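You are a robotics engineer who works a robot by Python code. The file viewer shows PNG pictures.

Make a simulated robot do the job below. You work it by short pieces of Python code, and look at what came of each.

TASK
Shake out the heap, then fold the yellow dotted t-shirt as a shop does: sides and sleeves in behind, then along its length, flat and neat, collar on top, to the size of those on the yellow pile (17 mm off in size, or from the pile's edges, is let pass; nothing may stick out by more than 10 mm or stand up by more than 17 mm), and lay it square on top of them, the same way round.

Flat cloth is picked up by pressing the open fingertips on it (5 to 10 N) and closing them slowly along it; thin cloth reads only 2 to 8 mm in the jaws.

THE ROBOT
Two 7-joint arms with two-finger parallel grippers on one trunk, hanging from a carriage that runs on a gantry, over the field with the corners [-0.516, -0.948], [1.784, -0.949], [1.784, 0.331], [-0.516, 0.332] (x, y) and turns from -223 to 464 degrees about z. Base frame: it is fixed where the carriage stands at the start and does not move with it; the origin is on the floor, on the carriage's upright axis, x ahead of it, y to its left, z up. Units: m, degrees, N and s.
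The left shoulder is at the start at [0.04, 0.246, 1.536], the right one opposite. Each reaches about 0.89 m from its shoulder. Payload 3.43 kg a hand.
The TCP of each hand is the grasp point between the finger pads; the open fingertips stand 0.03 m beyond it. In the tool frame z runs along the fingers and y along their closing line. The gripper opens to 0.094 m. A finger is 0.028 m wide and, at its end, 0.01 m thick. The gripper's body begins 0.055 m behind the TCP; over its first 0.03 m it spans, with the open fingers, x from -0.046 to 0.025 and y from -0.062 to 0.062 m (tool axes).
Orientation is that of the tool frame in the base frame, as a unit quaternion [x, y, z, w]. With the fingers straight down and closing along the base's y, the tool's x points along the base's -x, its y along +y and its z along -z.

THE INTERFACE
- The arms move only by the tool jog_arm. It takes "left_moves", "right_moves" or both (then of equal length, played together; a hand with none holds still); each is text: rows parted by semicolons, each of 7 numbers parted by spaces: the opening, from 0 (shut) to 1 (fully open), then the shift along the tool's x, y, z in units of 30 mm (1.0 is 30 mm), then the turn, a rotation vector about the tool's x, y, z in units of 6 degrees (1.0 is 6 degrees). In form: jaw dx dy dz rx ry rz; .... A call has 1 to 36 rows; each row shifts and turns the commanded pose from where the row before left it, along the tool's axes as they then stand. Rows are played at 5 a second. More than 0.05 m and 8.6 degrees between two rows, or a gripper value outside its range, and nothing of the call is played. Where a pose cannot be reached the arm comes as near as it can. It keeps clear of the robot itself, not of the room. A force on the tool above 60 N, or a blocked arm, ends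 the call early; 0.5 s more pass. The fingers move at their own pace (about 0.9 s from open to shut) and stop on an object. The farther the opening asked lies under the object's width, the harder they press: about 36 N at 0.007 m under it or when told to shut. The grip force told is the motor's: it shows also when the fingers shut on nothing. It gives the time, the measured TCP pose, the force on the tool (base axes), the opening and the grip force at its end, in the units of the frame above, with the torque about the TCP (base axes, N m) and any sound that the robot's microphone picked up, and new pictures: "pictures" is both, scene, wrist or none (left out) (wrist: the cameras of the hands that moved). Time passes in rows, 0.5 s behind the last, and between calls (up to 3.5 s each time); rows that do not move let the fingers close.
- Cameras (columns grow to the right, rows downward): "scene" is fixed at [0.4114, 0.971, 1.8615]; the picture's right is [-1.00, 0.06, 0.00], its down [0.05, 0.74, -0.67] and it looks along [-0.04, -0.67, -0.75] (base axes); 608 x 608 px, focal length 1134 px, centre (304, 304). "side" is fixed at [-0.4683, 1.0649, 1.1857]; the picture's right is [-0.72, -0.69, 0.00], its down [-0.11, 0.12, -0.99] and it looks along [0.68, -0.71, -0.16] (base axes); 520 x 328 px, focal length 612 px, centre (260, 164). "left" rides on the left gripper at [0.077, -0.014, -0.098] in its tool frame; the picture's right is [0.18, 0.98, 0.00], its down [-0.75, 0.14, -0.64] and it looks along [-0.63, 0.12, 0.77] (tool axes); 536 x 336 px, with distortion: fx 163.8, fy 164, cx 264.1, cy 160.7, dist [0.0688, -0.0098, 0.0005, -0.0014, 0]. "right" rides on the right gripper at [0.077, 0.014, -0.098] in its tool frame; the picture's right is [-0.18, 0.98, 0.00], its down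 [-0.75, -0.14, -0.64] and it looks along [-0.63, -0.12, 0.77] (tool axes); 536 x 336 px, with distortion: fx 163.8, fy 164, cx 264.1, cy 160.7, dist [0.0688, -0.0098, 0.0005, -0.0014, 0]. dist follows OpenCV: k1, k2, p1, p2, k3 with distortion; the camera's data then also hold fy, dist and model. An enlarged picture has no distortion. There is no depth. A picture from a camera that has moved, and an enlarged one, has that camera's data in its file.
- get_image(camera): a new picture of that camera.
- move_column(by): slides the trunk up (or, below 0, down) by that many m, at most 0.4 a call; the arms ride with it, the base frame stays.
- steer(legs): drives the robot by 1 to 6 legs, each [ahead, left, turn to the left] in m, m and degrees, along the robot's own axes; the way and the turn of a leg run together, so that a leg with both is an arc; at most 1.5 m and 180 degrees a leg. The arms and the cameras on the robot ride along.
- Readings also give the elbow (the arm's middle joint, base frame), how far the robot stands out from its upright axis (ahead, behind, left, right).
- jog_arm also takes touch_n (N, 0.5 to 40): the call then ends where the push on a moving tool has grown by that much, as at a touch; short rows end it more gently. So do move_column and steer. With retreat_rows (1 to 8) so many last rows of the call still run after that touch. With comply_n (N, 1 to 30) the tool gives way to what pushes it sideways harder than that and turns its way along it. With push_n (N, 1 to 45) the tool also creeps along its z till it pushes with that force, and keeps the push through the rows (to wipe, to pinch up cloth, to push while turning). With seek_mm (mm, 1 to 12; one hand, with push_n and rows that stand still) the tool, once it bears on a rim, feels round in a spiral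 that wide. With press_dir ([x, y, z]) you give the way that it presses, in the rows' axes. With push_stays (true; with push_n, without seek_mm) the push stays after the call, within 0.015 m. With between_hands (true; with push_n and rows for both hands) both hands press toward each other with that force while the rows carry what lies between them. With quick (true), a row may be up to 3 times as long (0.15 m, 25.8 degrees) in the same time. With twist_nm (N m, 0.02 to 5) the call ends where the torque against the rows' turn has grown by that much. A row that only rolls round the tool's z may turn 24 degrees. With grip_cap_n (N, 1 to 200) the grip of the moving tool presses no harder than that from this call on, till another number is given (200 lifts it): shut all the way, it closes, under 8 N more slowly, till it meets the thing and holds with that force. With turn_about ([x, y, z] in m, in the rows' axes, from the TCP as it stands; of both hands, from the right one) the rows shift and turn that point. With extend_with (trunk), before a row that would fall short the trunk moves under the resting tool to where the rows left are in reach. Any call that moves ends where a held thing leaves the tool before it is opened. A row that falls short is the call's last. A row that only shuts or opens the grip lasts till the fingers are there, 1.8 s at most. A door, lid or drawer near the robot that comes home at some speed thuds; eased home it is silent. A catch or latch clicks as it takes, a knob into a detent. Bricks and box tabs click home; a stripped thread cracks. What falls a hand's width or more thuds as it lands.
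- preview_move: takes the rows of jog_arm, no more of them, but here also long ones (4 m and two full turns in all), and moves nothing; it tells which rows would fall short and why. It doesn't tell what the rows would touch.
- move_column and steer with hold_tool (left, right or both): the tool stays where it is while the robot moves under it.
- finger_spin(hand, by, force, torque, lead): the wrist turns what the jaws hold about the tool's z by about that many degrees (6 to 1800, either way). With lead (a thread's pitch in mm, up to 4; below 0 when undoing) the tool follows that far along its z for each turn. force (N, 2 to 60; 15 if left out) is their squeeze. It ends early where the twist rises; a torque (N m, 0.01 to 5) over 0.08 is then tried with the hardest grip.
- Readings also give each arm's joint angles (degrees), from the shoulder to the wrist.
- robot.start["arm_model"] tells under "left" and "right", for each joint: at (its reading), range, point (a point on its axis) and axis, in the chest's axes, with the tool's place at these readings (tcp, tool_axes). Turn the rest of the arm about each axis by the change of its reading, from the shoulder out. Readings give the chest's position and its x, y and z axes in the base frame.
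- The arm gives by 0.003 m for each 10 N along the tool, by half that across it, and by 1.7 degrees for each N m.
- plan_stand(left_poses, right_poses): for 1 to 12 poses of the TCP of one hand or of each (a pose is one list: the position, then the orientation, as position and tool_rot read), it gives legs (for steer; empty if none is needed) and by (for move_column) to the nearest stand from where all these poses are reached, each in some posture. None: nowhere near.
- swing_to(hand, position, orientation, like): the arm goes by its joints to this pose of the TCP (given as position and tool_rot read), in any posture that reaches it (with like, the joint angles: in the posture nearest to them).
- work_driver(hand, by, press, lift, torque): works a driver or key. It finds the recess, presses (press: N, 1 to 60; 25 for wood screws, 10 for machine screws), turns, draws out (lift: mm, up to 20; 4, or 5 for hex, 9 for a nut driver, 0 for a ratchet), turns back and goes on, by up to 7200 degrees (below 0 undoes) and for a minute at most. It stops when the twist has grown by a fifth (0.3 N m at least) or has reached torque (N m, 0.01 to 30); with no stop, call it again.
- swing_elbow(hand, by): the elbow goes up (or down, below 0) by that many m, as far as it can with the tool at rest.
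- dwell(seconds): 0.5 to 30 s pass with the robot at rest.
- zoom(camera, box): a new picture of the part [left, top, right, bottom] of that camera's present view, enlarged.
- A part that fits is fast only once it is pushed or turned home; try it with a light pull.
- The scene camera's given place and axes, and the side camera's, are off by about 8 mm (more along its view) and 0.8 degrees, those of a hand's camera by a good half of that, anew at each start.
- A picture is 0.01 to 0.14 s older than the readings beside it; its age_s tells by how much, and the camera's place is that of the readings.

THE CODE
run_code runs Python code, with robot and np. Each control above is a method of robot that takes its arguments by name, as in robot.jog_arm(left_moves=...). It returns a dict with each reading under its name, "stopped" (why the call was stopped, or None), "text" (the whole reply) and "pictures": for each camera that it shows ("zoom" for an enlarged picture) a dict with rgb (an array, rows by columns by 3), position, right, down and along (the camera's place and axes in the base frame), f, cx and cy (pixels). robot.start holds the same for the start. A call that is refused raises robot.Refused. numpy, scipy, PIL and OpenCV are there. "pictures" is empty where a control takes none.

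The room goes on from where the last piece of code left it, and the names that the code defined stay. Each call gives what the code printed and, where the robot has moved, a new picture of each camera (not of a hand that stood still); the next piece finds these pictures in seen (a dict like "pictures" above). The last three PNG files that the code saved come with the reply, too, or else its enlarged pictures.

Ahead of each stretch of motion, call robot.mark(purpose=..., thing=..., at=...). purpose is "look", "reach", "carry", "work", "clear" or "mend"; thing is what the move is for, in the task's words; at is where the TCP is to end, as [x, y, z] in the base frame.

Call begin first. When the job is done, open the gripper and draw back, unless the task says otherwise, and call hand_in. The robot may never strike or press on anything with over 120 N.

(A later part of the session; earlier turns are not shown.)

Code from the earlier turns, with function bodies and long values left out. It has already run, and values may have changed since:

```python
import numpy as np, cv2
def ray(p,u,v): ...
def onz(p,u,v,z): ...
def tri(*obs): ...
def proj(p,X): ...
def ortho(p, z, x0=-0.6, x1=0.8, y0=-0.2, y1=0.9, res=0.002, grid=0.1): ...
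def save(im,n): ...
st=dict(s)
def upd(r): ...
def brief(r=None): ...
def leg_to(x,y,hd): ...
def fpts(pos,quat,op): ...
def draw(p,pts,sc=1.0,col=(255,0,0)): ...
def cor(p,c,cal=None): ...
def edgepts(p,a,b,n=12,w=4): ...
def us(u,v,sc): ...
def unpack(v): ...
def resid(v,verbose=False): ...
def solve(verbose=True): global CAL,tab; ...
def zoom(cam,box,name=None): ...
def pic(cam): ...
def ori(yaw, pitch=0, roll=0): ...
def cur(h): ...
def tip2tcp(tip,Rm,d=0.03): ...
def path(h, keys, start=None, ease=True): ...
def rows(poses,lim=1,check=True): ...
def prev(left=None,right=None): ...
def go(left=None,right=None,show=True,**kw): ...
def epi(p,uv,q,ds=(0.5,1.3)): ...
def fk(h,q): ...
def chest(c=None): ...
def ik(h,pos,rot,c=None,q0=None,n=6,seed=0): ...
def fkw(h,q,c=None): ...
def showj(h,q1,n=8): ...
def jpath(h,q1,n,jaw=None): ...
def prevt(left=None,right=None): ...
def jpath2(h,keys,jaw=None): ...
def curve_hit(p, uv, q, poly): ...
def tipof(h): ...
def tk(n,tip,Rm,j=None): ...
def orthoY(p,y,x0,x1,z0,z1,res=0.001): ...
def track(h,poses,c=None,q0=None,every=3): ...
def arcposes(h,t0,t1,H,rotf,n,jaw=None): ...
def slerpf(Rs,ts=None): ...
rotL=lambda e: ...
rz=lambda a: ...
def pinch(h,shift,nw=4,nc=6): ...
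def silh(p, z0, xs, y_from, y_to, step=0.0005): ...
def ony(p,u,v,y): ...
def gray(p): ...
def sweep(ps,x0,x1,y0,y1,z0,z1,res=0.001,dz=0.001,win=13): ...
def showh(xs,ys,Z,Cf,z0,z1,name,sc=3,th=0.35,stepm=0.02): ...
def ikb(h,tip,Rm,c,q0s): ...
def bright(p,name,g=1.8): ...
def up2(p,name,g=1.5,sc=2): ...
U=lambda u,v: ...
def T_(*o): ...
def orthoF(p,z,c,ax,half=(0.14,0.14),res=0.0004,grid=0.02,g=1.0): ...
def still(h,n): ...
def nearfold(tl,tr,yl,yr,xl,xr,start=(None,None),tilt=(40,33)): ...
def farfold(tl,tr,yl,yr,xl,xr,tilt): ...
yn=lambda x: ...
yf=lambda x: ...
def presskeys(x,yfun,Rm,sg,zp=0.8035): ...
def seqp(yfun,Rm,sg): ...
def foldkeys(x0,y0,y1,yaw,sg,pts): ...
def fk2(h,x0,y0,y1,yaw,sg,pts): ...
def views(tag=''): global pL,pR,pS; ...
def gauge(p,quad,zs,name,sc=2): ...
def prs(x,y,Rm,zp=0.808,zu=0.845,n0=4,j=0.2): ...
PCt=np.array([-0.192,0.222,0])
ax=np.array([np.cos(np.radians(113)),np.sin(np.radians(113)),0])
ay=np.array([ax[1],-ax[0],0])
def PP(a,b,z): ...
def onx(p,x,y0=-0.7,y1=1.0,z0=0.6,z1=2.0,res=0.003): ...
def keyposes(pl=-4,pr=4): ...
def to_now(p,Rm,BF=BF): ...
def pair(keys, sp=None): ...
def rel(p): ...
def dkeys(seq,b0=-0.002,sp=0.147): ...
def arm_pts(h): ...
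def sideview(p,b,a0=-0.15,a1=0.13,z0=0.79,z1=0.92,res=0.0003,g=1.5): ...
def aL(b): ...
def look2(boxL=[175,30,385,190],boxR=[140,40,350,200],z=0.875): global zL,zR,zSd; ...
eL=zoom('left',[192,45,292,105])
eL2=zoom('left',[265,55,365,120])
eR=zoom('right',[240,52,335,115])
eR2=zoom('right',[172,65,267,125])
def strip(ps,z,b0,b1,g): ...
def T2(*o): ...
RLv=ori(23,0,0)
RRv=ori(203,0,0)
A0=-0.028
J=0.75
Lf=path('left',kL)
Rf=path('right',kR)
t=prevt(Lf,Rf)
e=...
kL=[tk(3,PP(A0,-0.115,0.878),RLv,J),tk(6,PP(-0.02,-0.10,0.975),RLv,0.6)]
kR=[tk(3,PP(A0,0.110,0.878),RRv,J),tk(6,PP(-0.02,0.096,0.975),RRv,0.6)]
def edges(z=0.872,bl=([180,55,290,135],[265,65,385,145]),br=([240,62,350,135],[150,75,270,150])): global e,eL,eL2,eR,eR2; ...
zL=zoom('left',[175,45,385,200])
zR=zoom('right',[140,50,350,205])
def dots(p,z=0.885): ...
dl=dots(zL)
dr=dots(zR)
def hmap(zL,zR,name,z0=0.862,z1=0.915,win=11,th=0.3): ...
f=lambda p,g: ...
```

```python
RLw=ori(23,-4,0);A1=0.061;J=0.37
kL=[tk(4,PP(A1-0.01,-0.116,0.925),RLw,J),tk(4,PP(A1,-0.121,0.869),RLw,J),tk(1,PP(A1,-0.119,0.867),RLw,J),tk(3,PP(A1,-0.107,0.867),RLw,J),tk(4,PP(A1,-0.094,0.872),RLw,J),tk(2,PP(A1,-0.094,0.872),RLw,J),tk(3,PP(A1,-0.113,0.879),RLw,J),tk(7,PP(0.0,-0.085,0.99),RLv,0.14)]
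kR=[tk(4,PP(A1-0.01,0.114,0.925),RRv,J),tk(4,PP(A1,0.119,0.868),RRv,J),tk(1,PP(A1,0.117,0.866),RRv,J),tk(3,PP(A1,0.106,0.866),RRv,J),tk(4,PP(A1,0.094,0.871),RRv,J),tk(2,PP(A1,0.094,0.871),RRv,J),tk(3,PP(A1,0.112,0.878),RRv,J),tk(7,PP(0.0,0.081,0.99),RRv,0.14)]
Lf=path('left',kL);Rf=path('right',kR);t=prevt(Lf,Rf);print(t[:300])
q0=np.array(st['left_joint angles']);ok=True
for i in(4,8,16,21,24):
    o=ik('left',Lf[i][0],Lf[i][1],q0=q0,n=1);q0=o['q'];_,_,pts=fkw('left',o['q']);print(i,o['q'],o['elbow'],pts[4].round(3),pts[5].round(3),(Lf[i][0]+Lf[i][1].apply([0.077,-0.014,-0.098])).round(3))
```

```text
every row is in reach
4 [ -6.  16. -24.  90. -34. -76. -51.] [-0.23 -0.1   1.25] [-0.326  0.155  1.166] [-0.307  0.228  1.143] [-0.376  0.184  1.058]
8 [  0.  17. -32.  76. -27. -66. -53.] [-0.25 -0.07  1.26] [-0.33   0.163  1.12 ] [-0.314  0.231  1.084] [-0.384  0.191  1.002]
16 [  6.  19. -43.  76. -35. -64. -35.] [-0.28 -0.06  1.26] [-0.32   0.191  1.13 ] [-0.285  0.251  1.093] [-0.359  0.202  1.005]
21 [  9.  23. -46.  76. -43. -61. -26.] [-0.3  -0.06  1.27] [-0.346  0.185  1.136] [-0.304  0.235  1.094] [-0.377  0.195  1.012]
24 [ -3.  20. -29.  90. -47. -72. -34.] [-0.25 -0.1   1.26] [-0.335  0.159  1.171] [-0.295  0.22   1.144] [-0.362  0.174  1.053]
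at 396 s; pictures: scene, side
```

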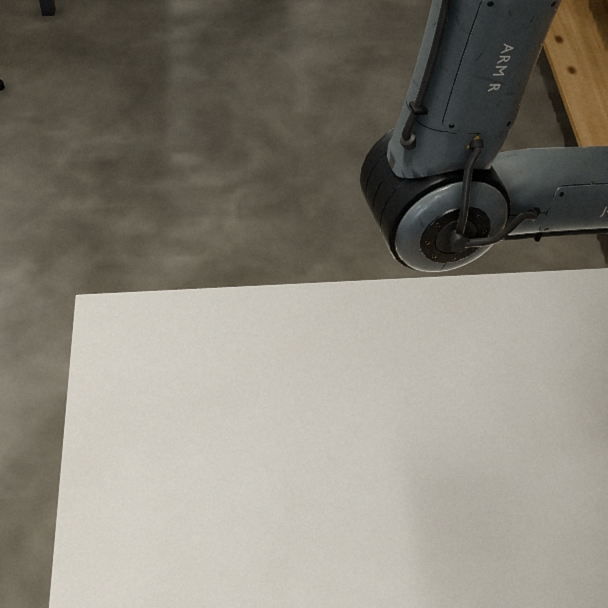

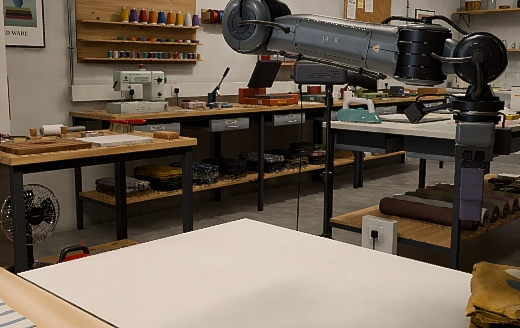

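```python
robot.mark(purpose='work',thing='pat the sides of the folded t-shirt in at the collar end',at=tip2tcp(PP(A1,-0.094,0.872),RLw).round(3).tolist())
r=go(Lf,Rf)
edges(bl=([175,45,280,125],[255,55,365,135]),br=([240,52,350,125],[160,65,270,140]))
zL=zoom('left',[165,35,375,195]);zR=zoom('right',[150,45,360,205])
save(np.hstack([orthoF(zL,0.878,PCt,ax,half=(0.12,0.14),res=0.0004,g=1.6),orthoF(zR,0.878,PCt,ax,half=(0.12,0.14),res=0.0004,g=1.2)]),'c.png')
```

```text
stopped None t 402.1
left [-0.2706, 0.1884, 1.0204] [-0.199, 0.98, 0.001, 0.001] F [0.8, 0.3, -0.6] open 0.0136 0.0 q [-23.1, 7.7, -16.2, 111.0, -9.9, -86.5, -83.3]
right [-0.1181, 0.2533, 1.0198] [0.98, 0.197, 0.002, 0.002] F [0.8, 1.4, -0.7] open 0.0133 0.1 q [-8.8, 11.3, -52.0, 103.2, -9.9, -89.1, -5.8]
base [0.0352, 0.1053, 133.6] chest [0.0339, 0.1043, 1.5842]
["left joints allow a turn about the tool's z of: [150.0, -330.0]", "right joints allow a turn about the tool's z of: [250.0, -230.0]", 'stops so far: 1']
[-0.0117 -0.154   1.1142] [-0.0168  0.1575  1.1164]
at 402 s; pictures: scene, right, left, side, b.png, a.png, c.png
```

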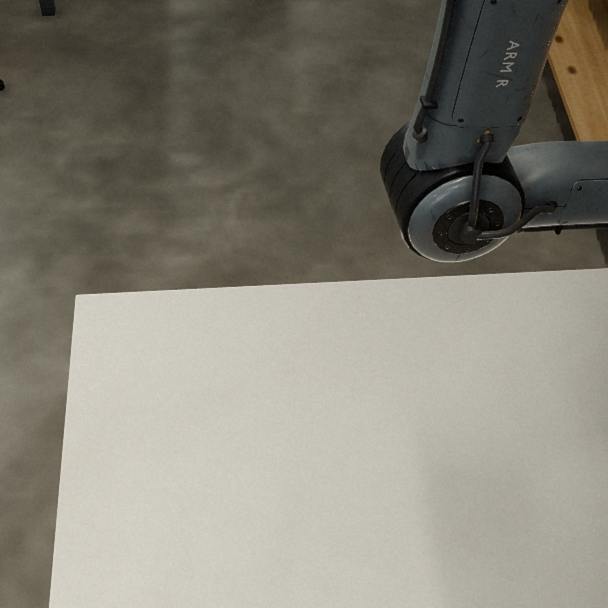

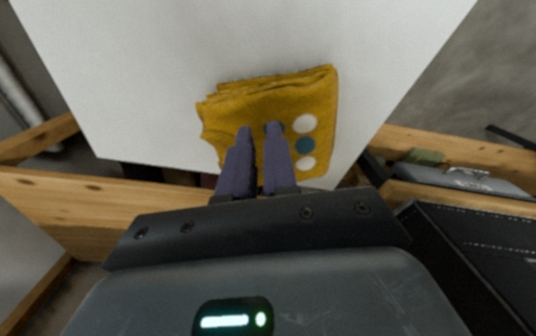

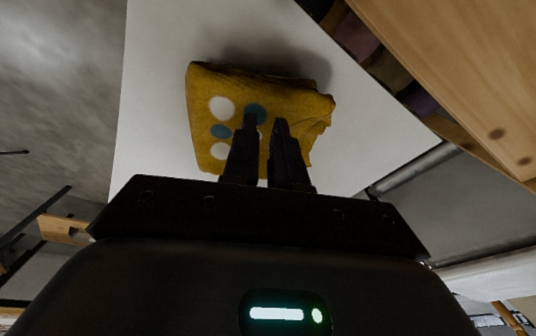

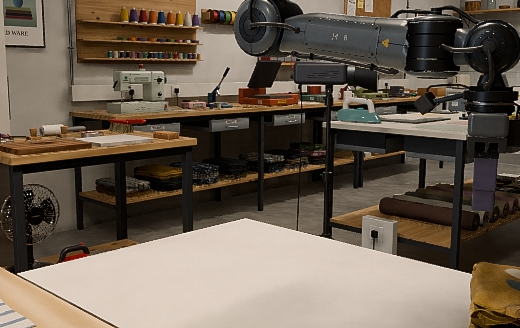

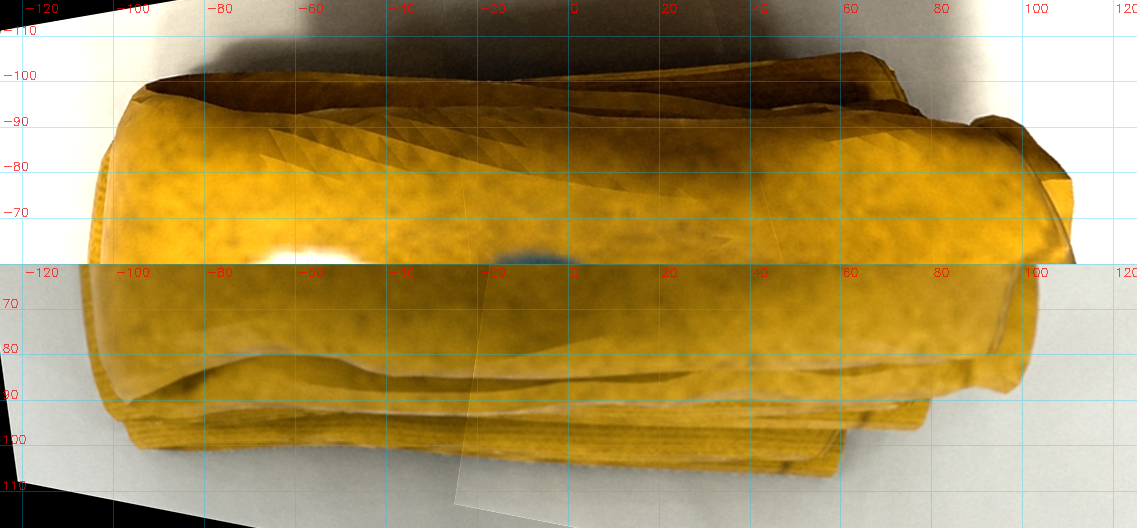

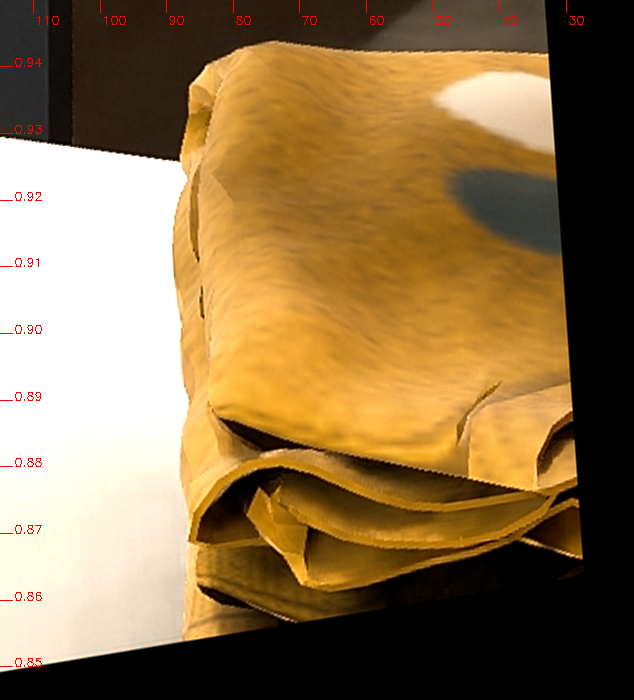

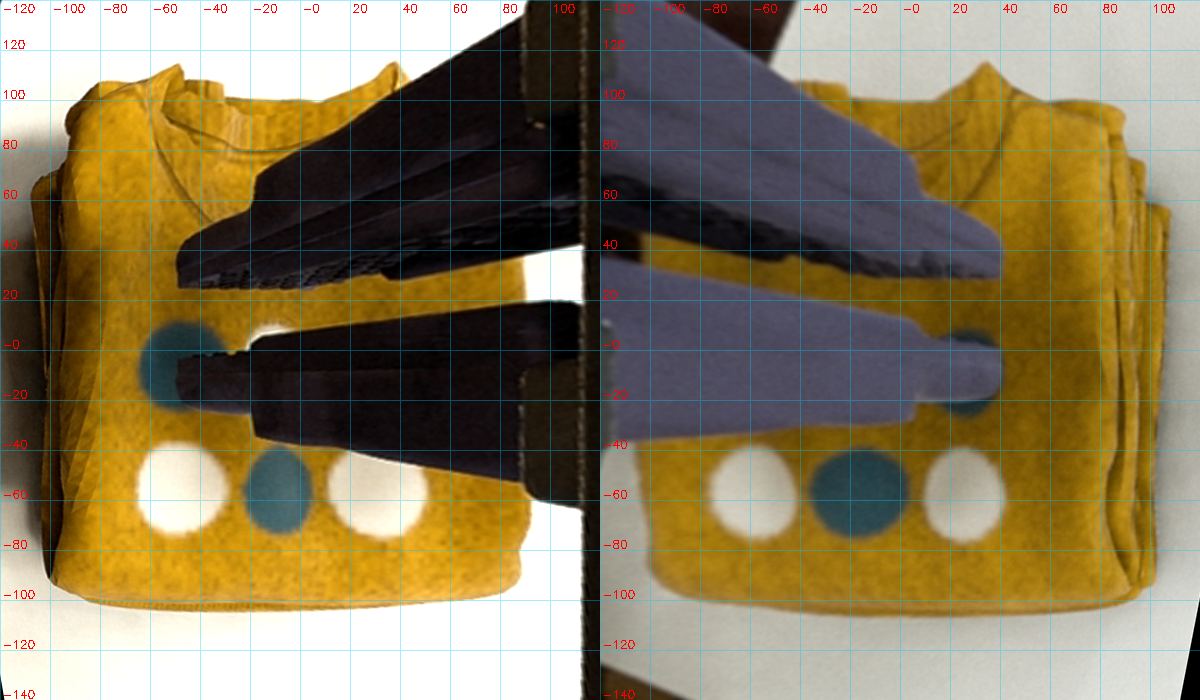

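```python
A2=-0.058;J=0.43
kL=[tk(4,PP(A2+0.008,-0.119,0.925),RLv,J),tk(4,PP(A2,-0.124,0.861),RLv,J),tk(1,PP(A2,-0.122,0.859),RLv,J),tk(3,PP(A2,-0.109,0.859),RLv,J),tk(2,PP(A2,-0.104,0.866),RLv,J),tk(4,PP(A2,-0.091,0.869),RLv,J),tk(2,PP(A2,-0.091,0.869),RLv,J),tk(3,PP(A2,-0.112,0.876),RLv,J),tk(7,PP(-0.01,-0.085,0.99),RLv,0.14)]
kR=[tk(4,PP(A2+0.008,0.110,0.925),RRv,J),tk(4,PP(A2,0.114,0.868),RRv,J),tk(1,PP(A2,0.112,0.866),RRv,J),tk(3,PP(A2,0.105,0.866),RRv,J),tk(2,PP(A2,0.103,0.867),RRv,J),tk(4,PP(A2,0.100,0.869),RRv,J),tk(2,PP(A2,0.100,0.869),RRv,J),tk(3,PP(A2,0.113,0.876),RRv,J),tk(7,PP(-0.01,0.081,0.99),RRv,0.14)]
Lf=path('left',kL);Rf=path('right',kR);t=prevt(Lf,Rf);print(t[:300],len(Lf))
if t.startswith('every'):
    robot.mark(purpose='work',thing='pat the left edge of the folded t-shirt in near the fold',at=tip2tcp(PP(A2,-0.091,0.869),RLv).round(3).tolist())
    r=go(Lf,Rf)
    edges(bl=([178,45,283,125],[258,55,368,135]),br=([237,52,347,125],[160,65,270,140]))
    zL=zoom('left',[168,35,378,195]);zR=zoom('right',[147,45,357,205])
    save(np.hstack([orthoF(zL,0.878,PCt,ax,half=(0.12,0.14),res=0.0004,g=1.6),orthoF(zR,0.878,PCt,ax,half=(0.12,0.14),res=0.0004,g=1.2)]),'c.png')
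```

```text
every row is in reach 31
stopped None t 408.4
left [-0.2661, 0.1805, 1.0198] [-0.199, 0.98, 0.0, 0.0] F [-0.2, 0.6, -0.8] open 0.0133 0.1 q [-24.4, 8.5, -16.9, 111.7, -7.6, -85.9, -84.7]
right [-0.1136, 0.2446, 1.0207] [0.98, 0.2, -0.002, 0.001] F [3.1, 2.1, -2.5] open 0.0133 0.1 q [-8.8, 12.3, -53.6, 103.8, -10.7, -88.4, -3.8]
base [0.0352, 0.1053, 133.6] chest [0.0339, 0.1043, 1.585]
["left joints allow a turn about the tool's z of: [150.0, -330.0]", "right joints allow a turn about the tool's z of: [250.0, -230.0]", 'stops so far: 1']
[-0.0205 -0.1528  1.1137] [-0.0262  0.1594  1.1166]
at 408 s; pictures: scene, right, left, side, b.png, a.png, c.png
```

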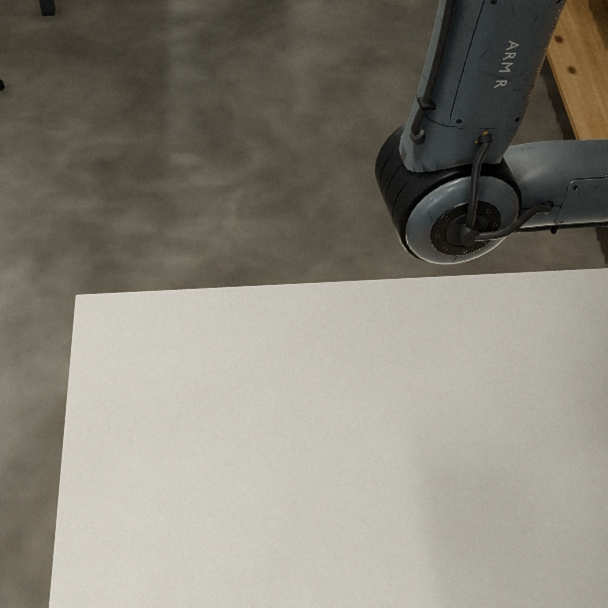

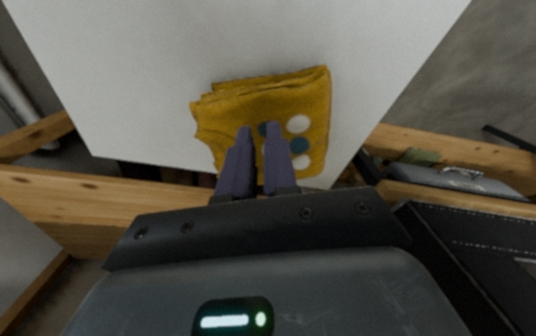

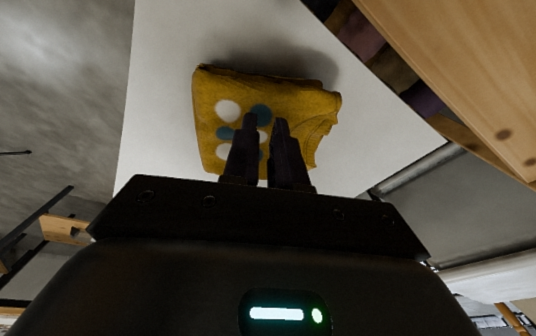

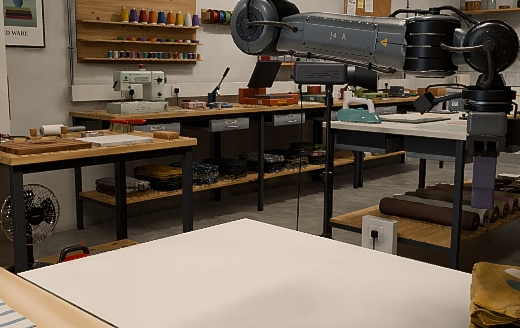

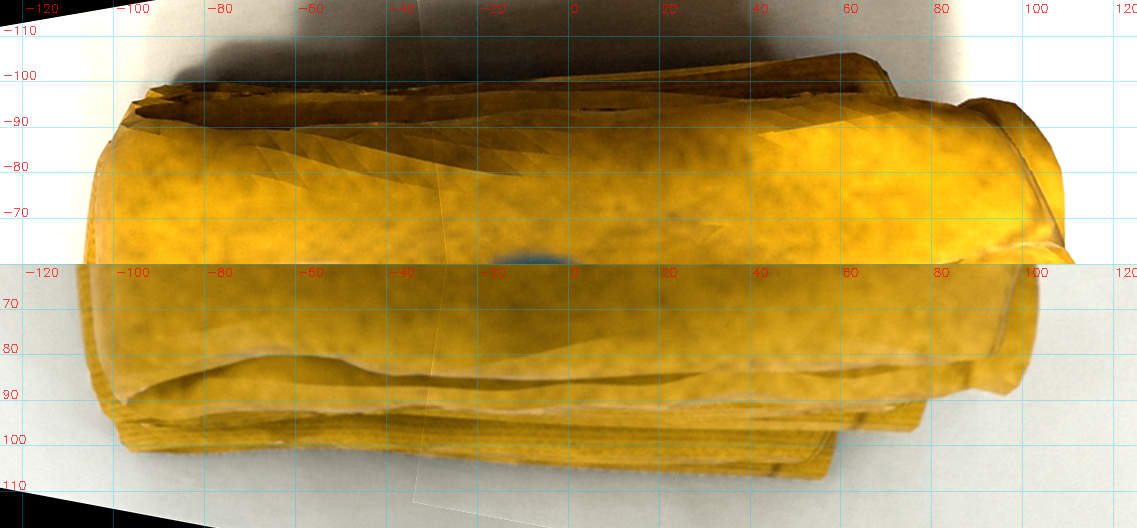

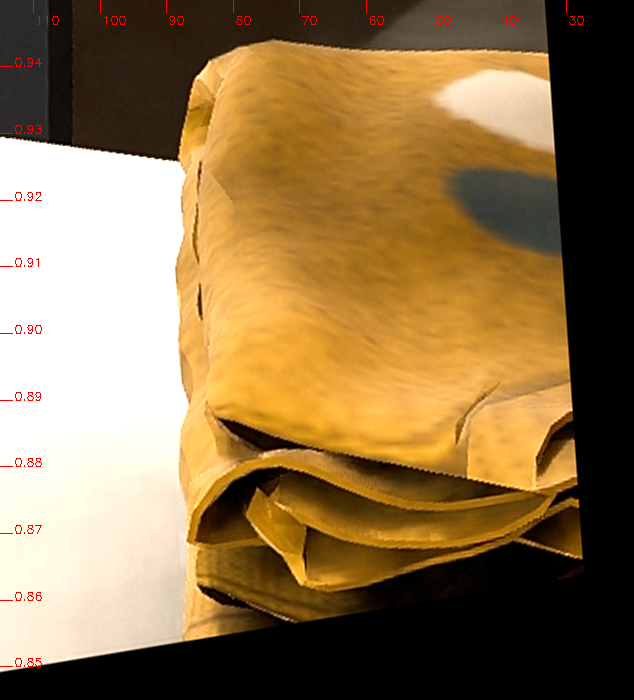

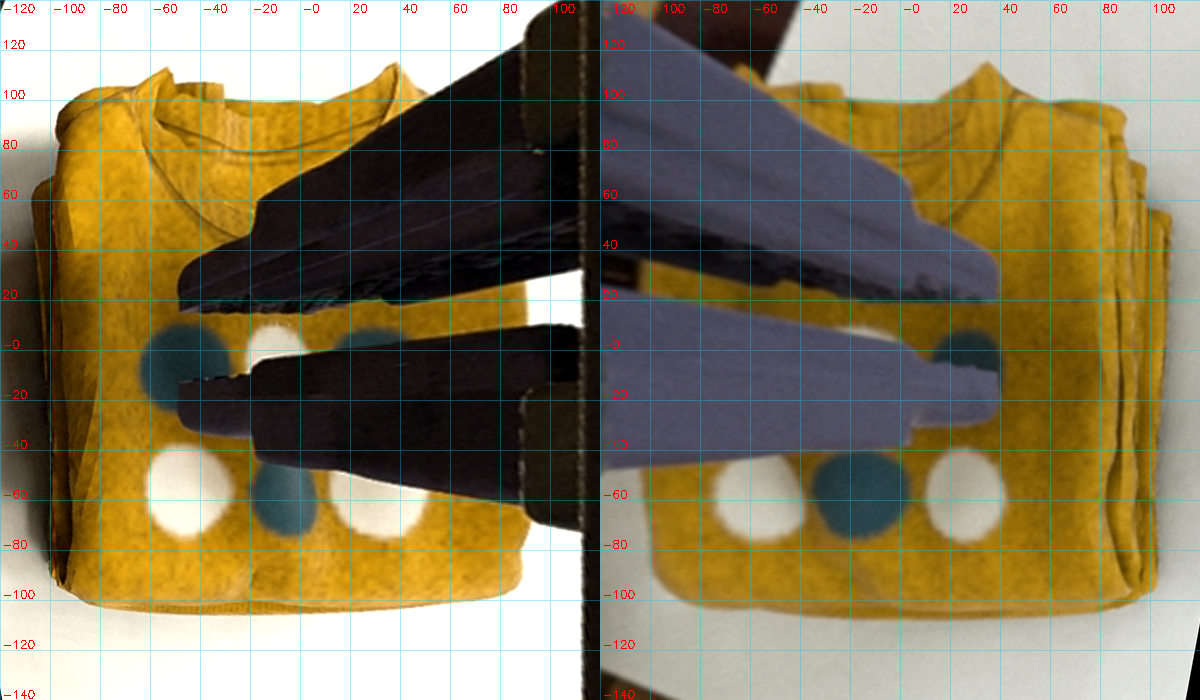

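```python
Z,Cf=hmap(zL,zR,'a.png',th=0.45,win=13)
f=lambda p,g:np.clip(cv2.resize(p['rgb'],None,fx=2,fy=2,interpolation=cv2.INTER_CUBIC)*float(g),0,255).astype(np.uint8)
save(np.vstack([f(zL,1.7),f(zR,1.3)]),'b.png')
# far-side silhouettes: height of the left ridge as the right camera sees it, and of the right ridge as the left camera sees it
def silz(p,b,As):
    out=[]
    for a in As:
        zs=np.arange(0.93,0.86,-0.0005);X=PCt+a*ax+b*ay+zs[:,None]*np.array([0,0,1.]);uv=proj(p,X).astype(np.float32)
        c=cv2.remap(np.ascontiguousarray(p['rgb']),uv[None,:,0],uv[None,:,1],cv2.INTER_LINEAR)[0].astype(float)
        m=((c[:,0]-c[:,2])/(c[:,0]+8)>0.7);out.append(round(float(zs[m.argmax()]),3) if m.any() else None)
    return out
As=np.arange(-0.09,0.101,0.015);print(As.round(3))
for b in(-0.085,-0.07): print('R cam, b',b,silz(zR,b,As))
for b in(0.08,0.065): print('L cam, b',b,silz(zL,b,As))
```

```text
[-0.09  -0.075 -0.06  -0.045 -0.03  -0.015  0.     0.015  0.03   0.045
  0.06   0.075  0.09 ]
R cam, b -0.085 [0.884, 0.889, 0.891, None, None, None, None, None, 0.891, None, None, None, None]
R cam, b -0.07 [0.896, 0.903, 0.905, None, None, None, None, None, None, None, None, None, None]
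L cam, b 0.08 [0.881, 0.885, None, None, None, None, None, 0.887, None, None, None, None, None]
L cam, b 0.065 [0.892, 0.899, 0.904, None, None, None, None, 0.901, None, None, None, None, None]
at 408 s; pictures: a.png, b.png
```

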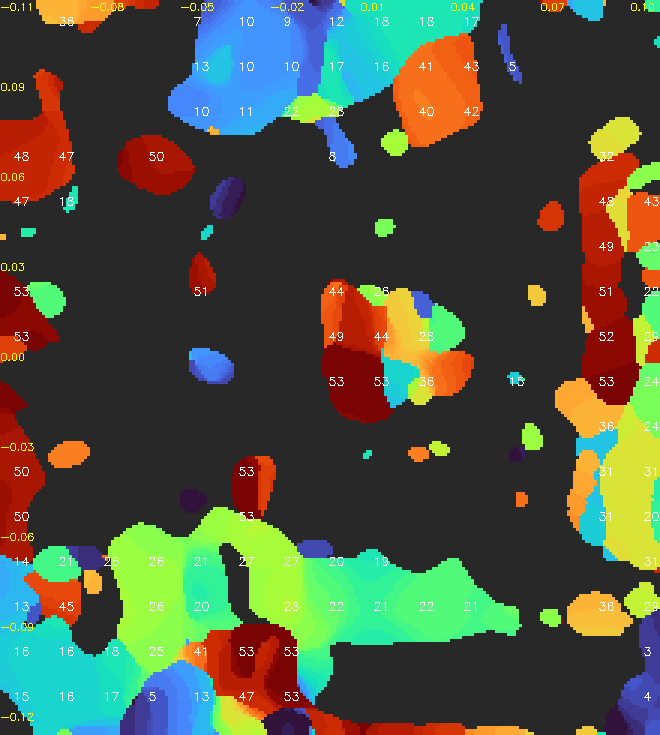

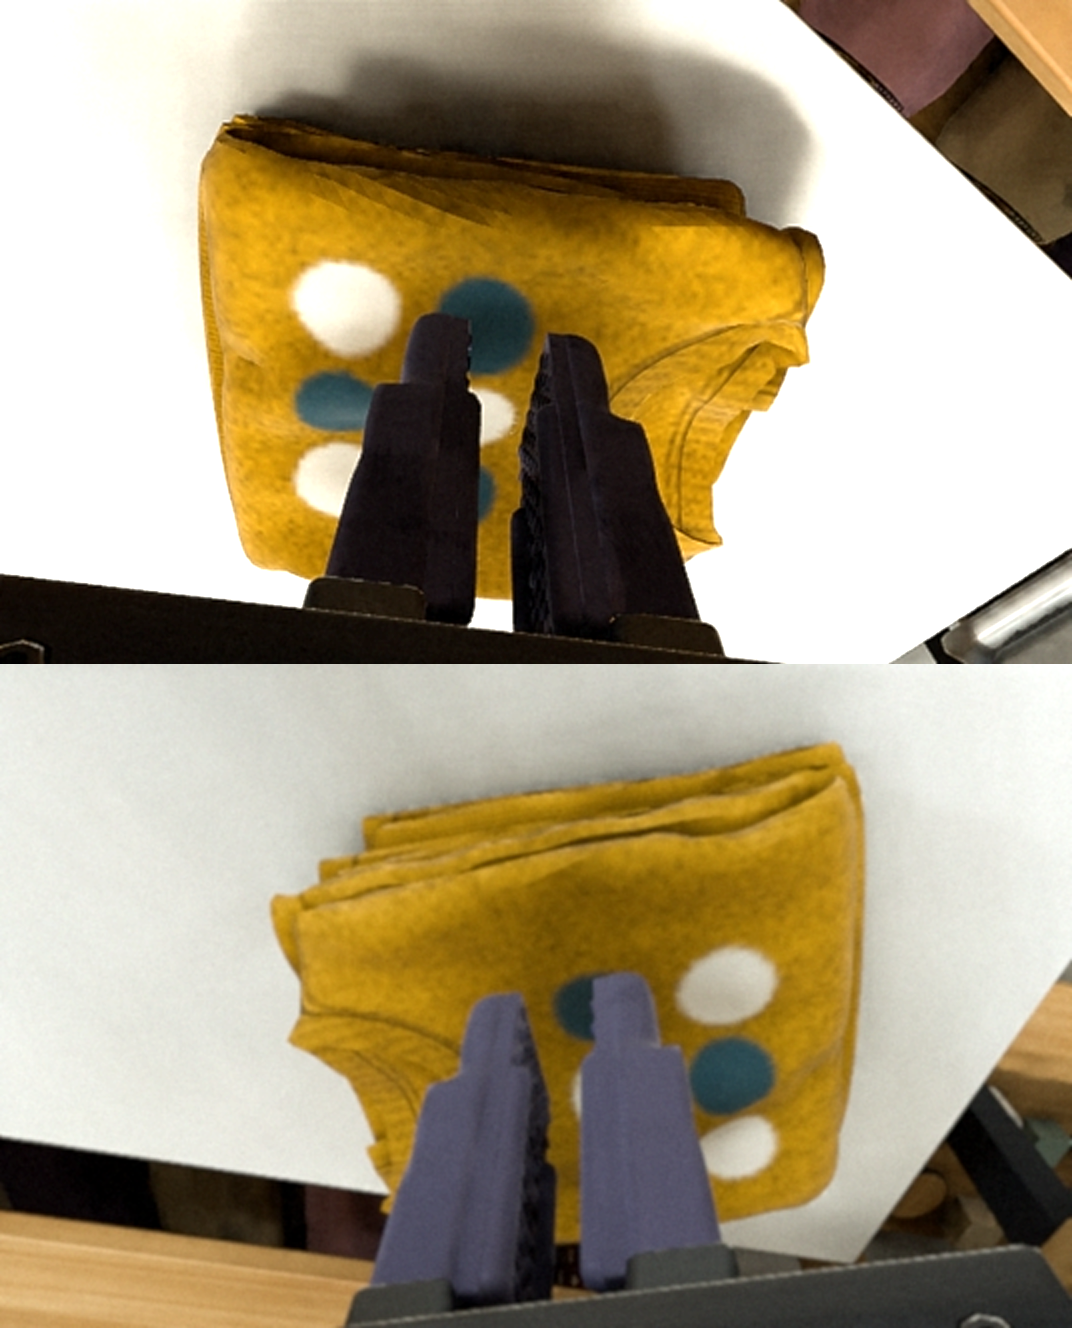

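```python
S1={'left':[zoom('left',b) for b in([185,55,275,125],[260,60,350,135],[185,115,275,185],[260,120,350,190])],'right':[zoom('right',b) for b in([245,60,335,130],[185,75,275,145],[245,120,335,190],[185,125,275,195])]}
Lf=path('left',[tk(9,PP(-0.175,-0.07,0.975),RLv,0.6)]);Rf=path('right',[tk(9,PP(-0.175,0.085,0.975),RRv,0.6)])
t=prevt(Lf,Rf);print(t[:300])
if t.startswith('every'):
    robot.mark(purpose='clear',thing='folded t-shirt on the yellow pile',at=tip2tcp(PP(-0.175,-0.07,0.975),RLv).round(3).tolist())
    r=go(Lf,Rf)
    zL=zoom('left',[280,50,490,200]);zR=zoom('right',[50,60,260,210])
    save(np.vstack([f(zL,1.7),f(zR,1.3)]),'a.png')
    save(np.hstack([orthoF(zL,0.882,PCt,ax,half=(0.12,0.14),res=0.0004,g=1.6),orthoF(zR,0.882,PCt,ax,half=(0.12,0.14),res=0.0004,g=1.2)]),'c.png')
    Z,Cf=hmap(zL,zR,'b.png',th=0.45,win=13)
```

```text
every row is in reach
stopped None t 410.7
left [-0.1879, 0.0329, 1.0048] [-0.199, 0.98, 0.001, -0.001] F [-0.3, 1.2, 0.2] open 0.0563 0.0 q [-49.2, 23.4, -19.4, 121.7, 1.3, -68.5, -82.2]
right [-0.0453, 0.0951, 1.0035] [0.98, 0.199, -0.001, -0.003] F [1.1, -0.9, -0.1] open 0.0563 0.0 q [0.1, 13.4, -89.2, 99.9, 0.6, -86.6, 19.7]
base [0.0352, 0.1053, 133.6] chest [0.034, 0.1044, 1.584]
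["left joints allow a turn about the tool's z of: [220.0, -90.0]", "right joints allow a turn about the tool's z of: [250.0, -310.0]", 'stops so far: 1']
at 411 s; pictures: scene, right, left, side, a.png, c.png, b.png
```

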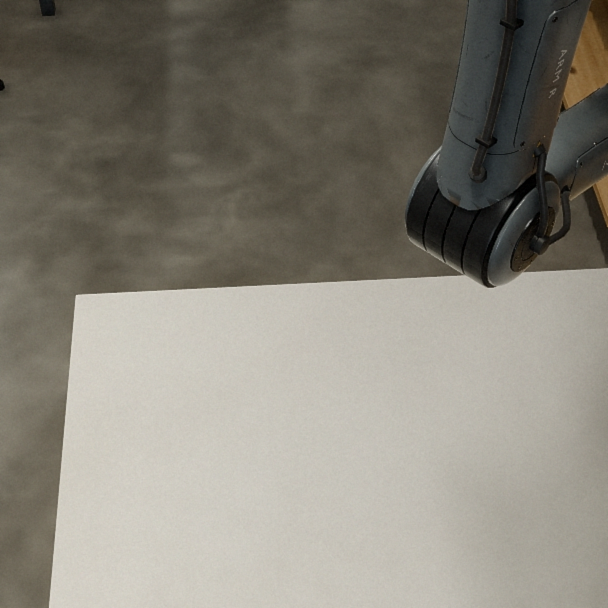

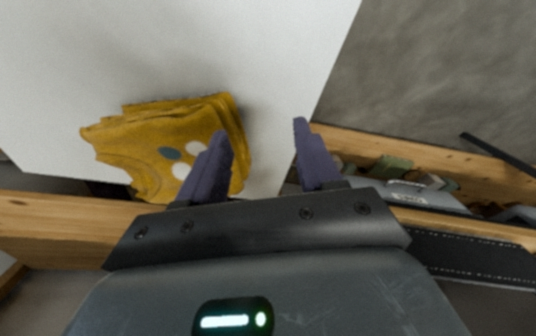

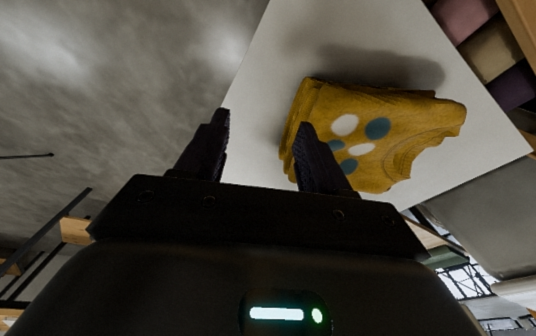

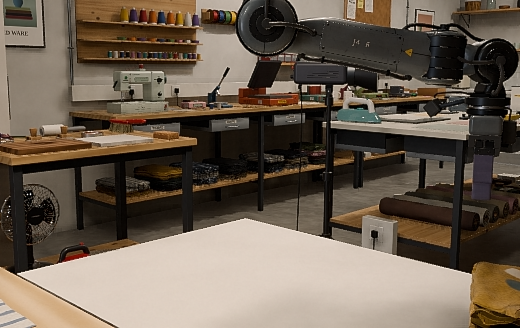

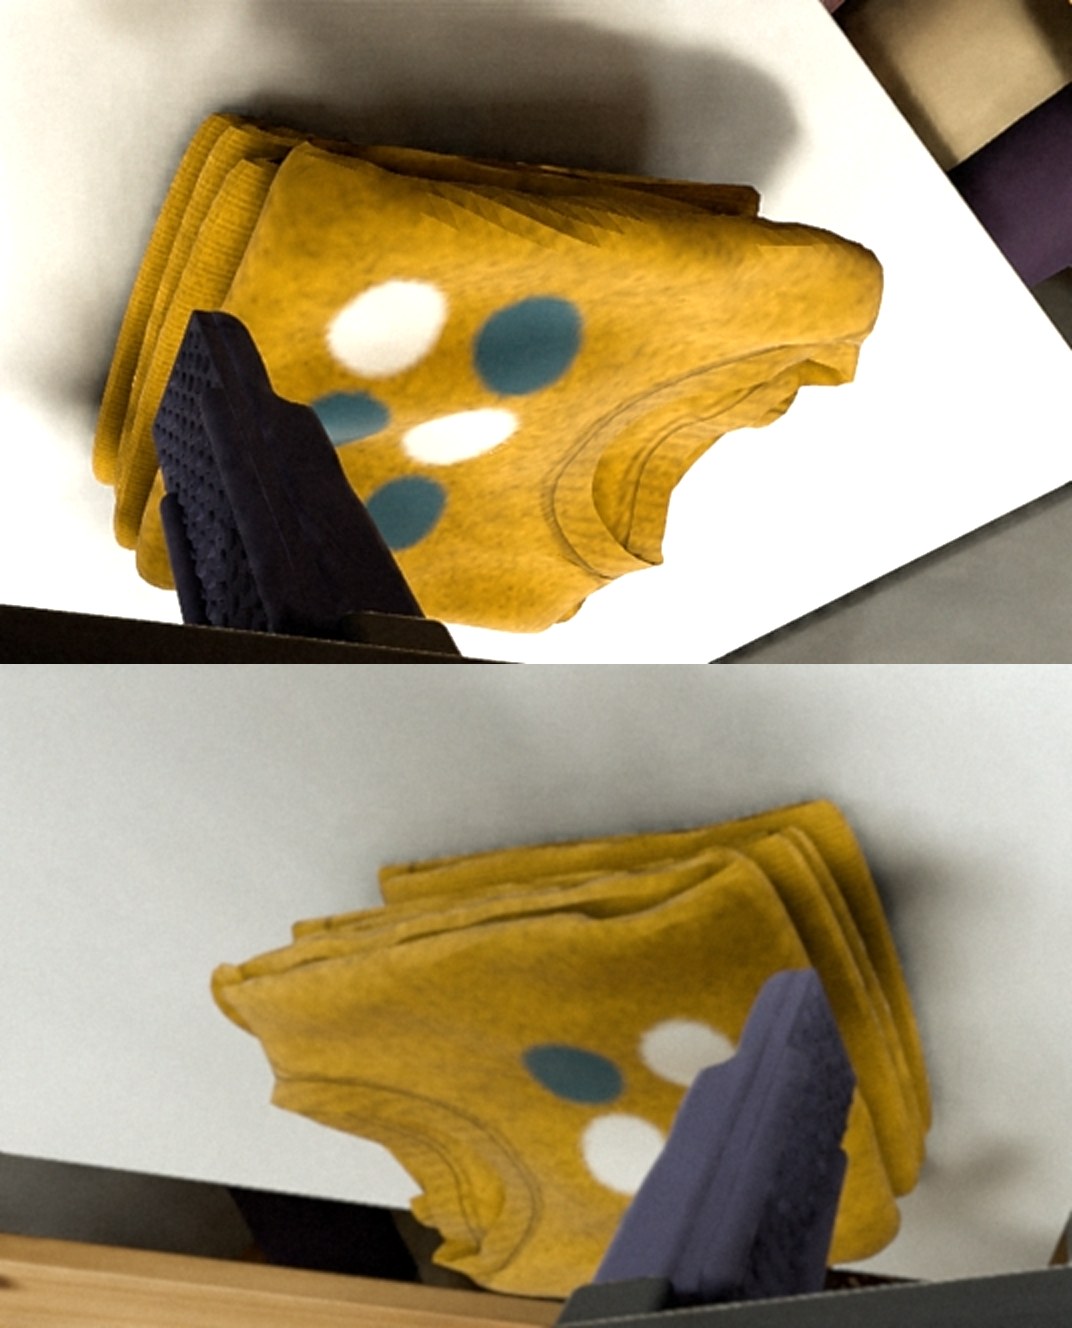

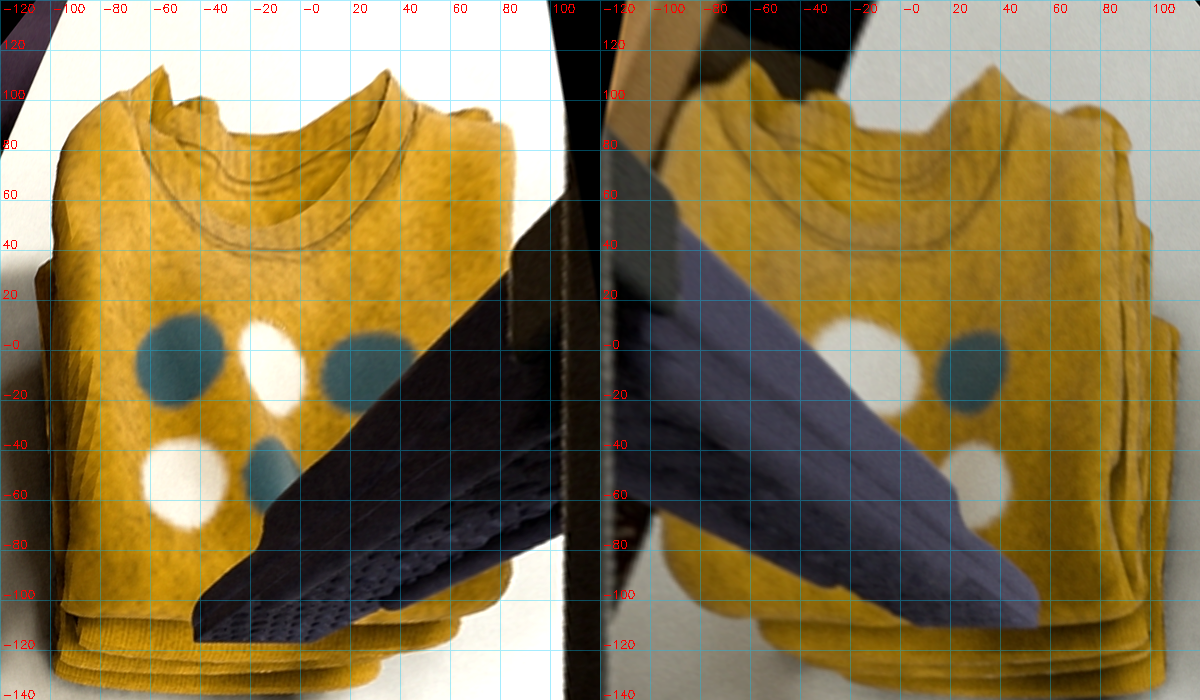

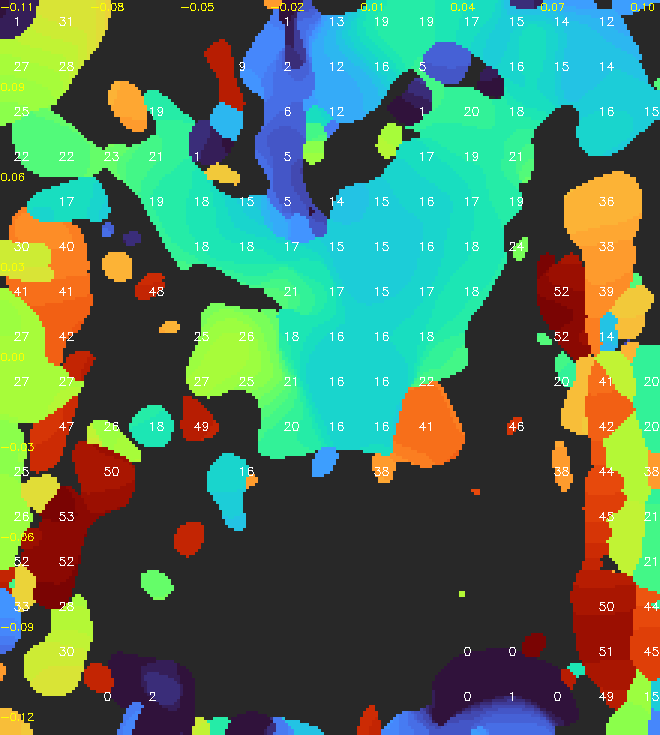

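```python
S2={'left':[zoom('left',b) for b in([295,68,385,138],[375,75,475,150],[295,125,385,195],[360,130,450,200])],'right':[zoom('right',b) for b in([150,85,245,155],[75,100,170,170],[150,140,245,210],[95,145,185,210])]}
res=0.0005;bs=np.arange(-0.105,0.1,res);As=np.arange(0.12,-0.11,-res);B,A=np.meshgrid(bs,As);zs=np.arange(0.864,0.912,0.001)
def prep(p):
    im=p['rgb'].astype(np.float32);g=np.log(im[...,0]*0.5+im[...,1]*0.5+8)
    fing=((im[...,2]>im[...,1]*0.98)&(im.sum(2)<330)&(im[...,2]>=im[...,0]*0.8)&(im[...,1]<=im[...,0]*1.12))
    return g,(~cv2.dilate(fing.astype(np.uint8),np.ones((9,9),np.uint8)).astype(bool)).astype(np.float32)
def mosaic(ps,pre,X):
    out=np.zeros(B.shape,np.float32);w=np.zeros(B.shape,np.float32)
    for p,(g,m) in zip(ps,pre):
        uv=proj(p,X).astype(np.float32);a=cv2.remap(g,uv[...,0],uv[...,1],cv2.INTER_LINEAR,borderMode=cv2.BORDER_REPLICATE);mm=cv2.remap(m,uv[...,0],uv[...,1],cv2.INTER_NEAREST)
        a=cv2.GaussianBlur(a,(0,0),1.3)-cv2.GaussianBlur(a,(0,0),5);mm=cv2.erode(mm,np.ones((7,7),np.uint8));out+=np.clip(a,-0.06,0.06)*mm;w+=mm
    return out/np.maximum(w,1),(w>0).astype(np.float32)
pre={(k,h):[prep(p) for p in S[h]] for k,S in(('1',S1),('2',S2)) for h in S}
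CL=[];CR=[]
bl=lambda a:cv2.GaussianBlur(a,(0,0),9)
for z in zs:
    X=PCt+A[...,None]*ax+B[...,None]*ay+np.array([0,0,z])
    for h,C in(('left',CL),('right',CR)):
        a,ma=mosaic(S1[h],pre['1',h],X);b,mb=mosaic(S2[h],pre['2',h],X);m=ma*mb
        C.append(bl(a*b*m)/np.sqrt(bl(a*a*m)*bl(b*b*m)+1e-12)*(bl(m)>0.6))
ims=[]
for C,nm in((np.array(CL),'a.png'),(np.array(CR),'b.png')):
    Z=zs[C.argmax(0)];Cf=C.max(0);showh(bs,As,Z,Cf,0.862,0.912,nm,sc=2,th=0.45,stepm=0.0125)
    ok=Cf>0.55;print(np.percentile(Z[ok],[5,50,90,97]).round(3),ok.mean().round(2))
```

```text
[0.865 0.884 0.891 0.893] 0.38
[0.87  0.884 0.89  0.892] 0.34
at 411 s; pictures: a.png, b.png
```

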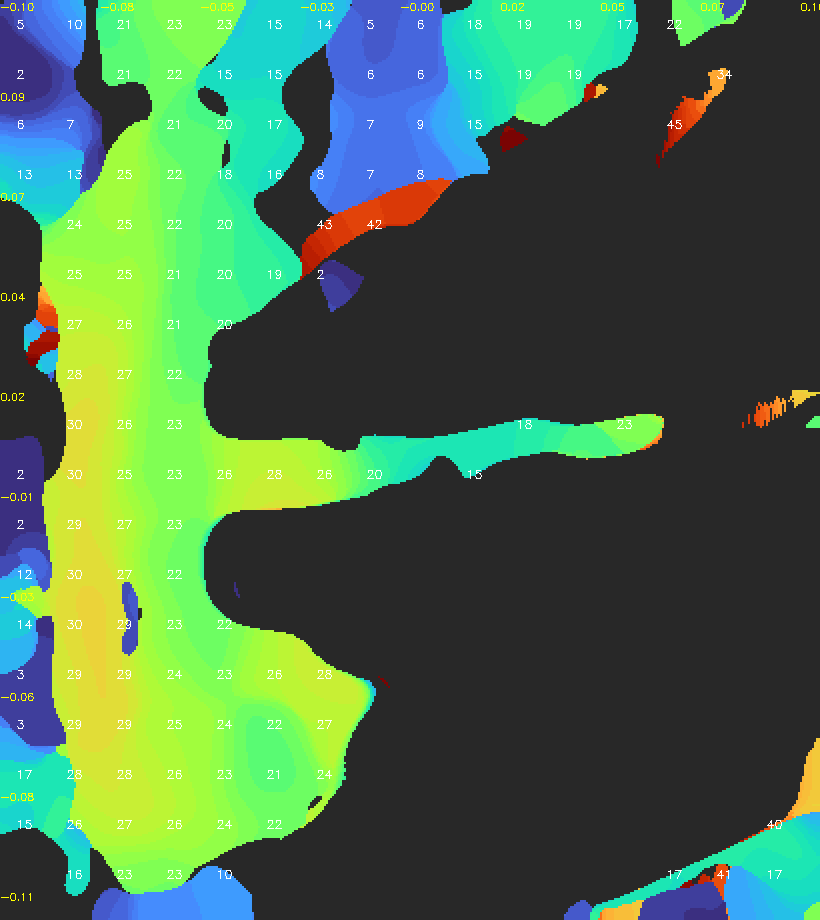

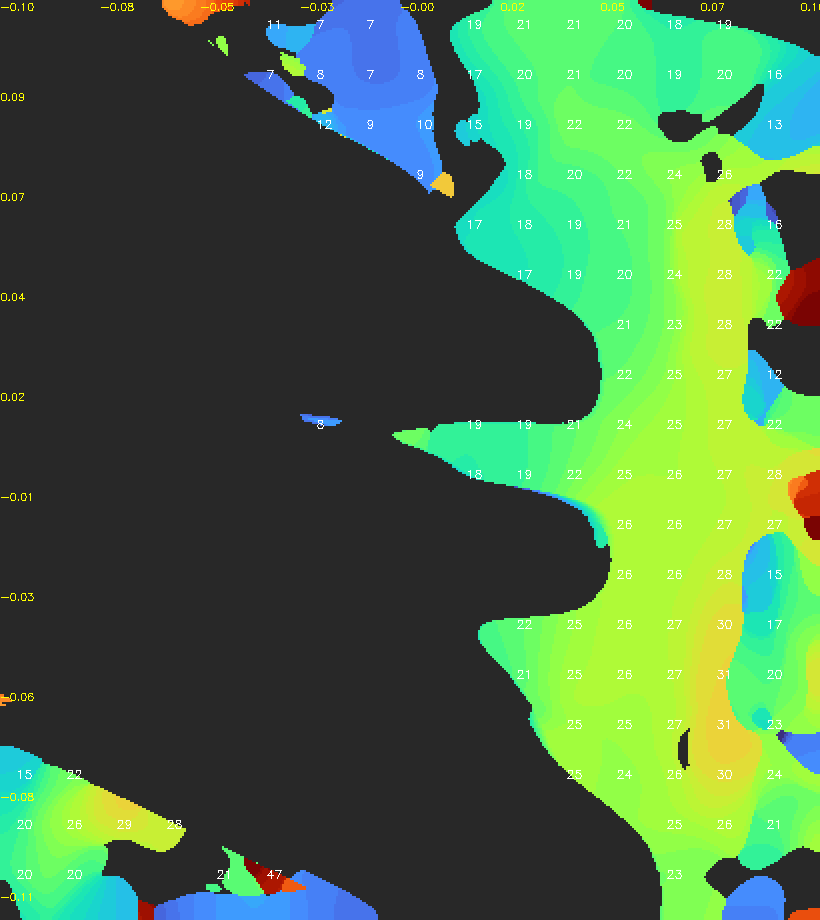

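```python
robot.mark(purpose='clear',thing='folded t-shirt on the yellow pile',at=[-0.105,-0.054,1.005])
r=upd(robot.steer(legs=[[-0.12,0,0]]));brief(r)
zL=zoom('left',[310,60,500,190]);zR=zoom('right',[40,70,230,200])
save(np.vstack([f(zL,1.6),f(zR,1.3)]),'a.png')
save(np.hstack([orthoF(zL,0.882,PCt,ax,half=(0.12,0.14),res=0.0005,g=1.6),orthoF(zR,0.882,PCt,ax,half=(0.12,0.14),res=0.0005,g=1.2)]),'c.png')
```

```text
stopped None t 412.2
left [-0.1031, -0.0554, 1.0045] [-0.199, 0.98, -0.001, 0.0] F [0.4, -0.7, -0.8] open 0.0563 0.1 q [-49.2, 23.0, -19.0, 121.7, 0.7, -68.7, -82.2]
right [0.0402, 0.0063, 1.0037] [0.98, 0.199, 0.0, -0.003] F [2.5, -1.0, 1.6] open 0.0563 0.0 q [0.0, 13.4, -89.1, 99.9, 0.5, -86.6, 19.7]
base [0.1179, 0.0175, 134.2] chest [0.1191, 0.0163, 1.584]
at 412 s; pictures: scene, right, left, side, a.png, c.png
```

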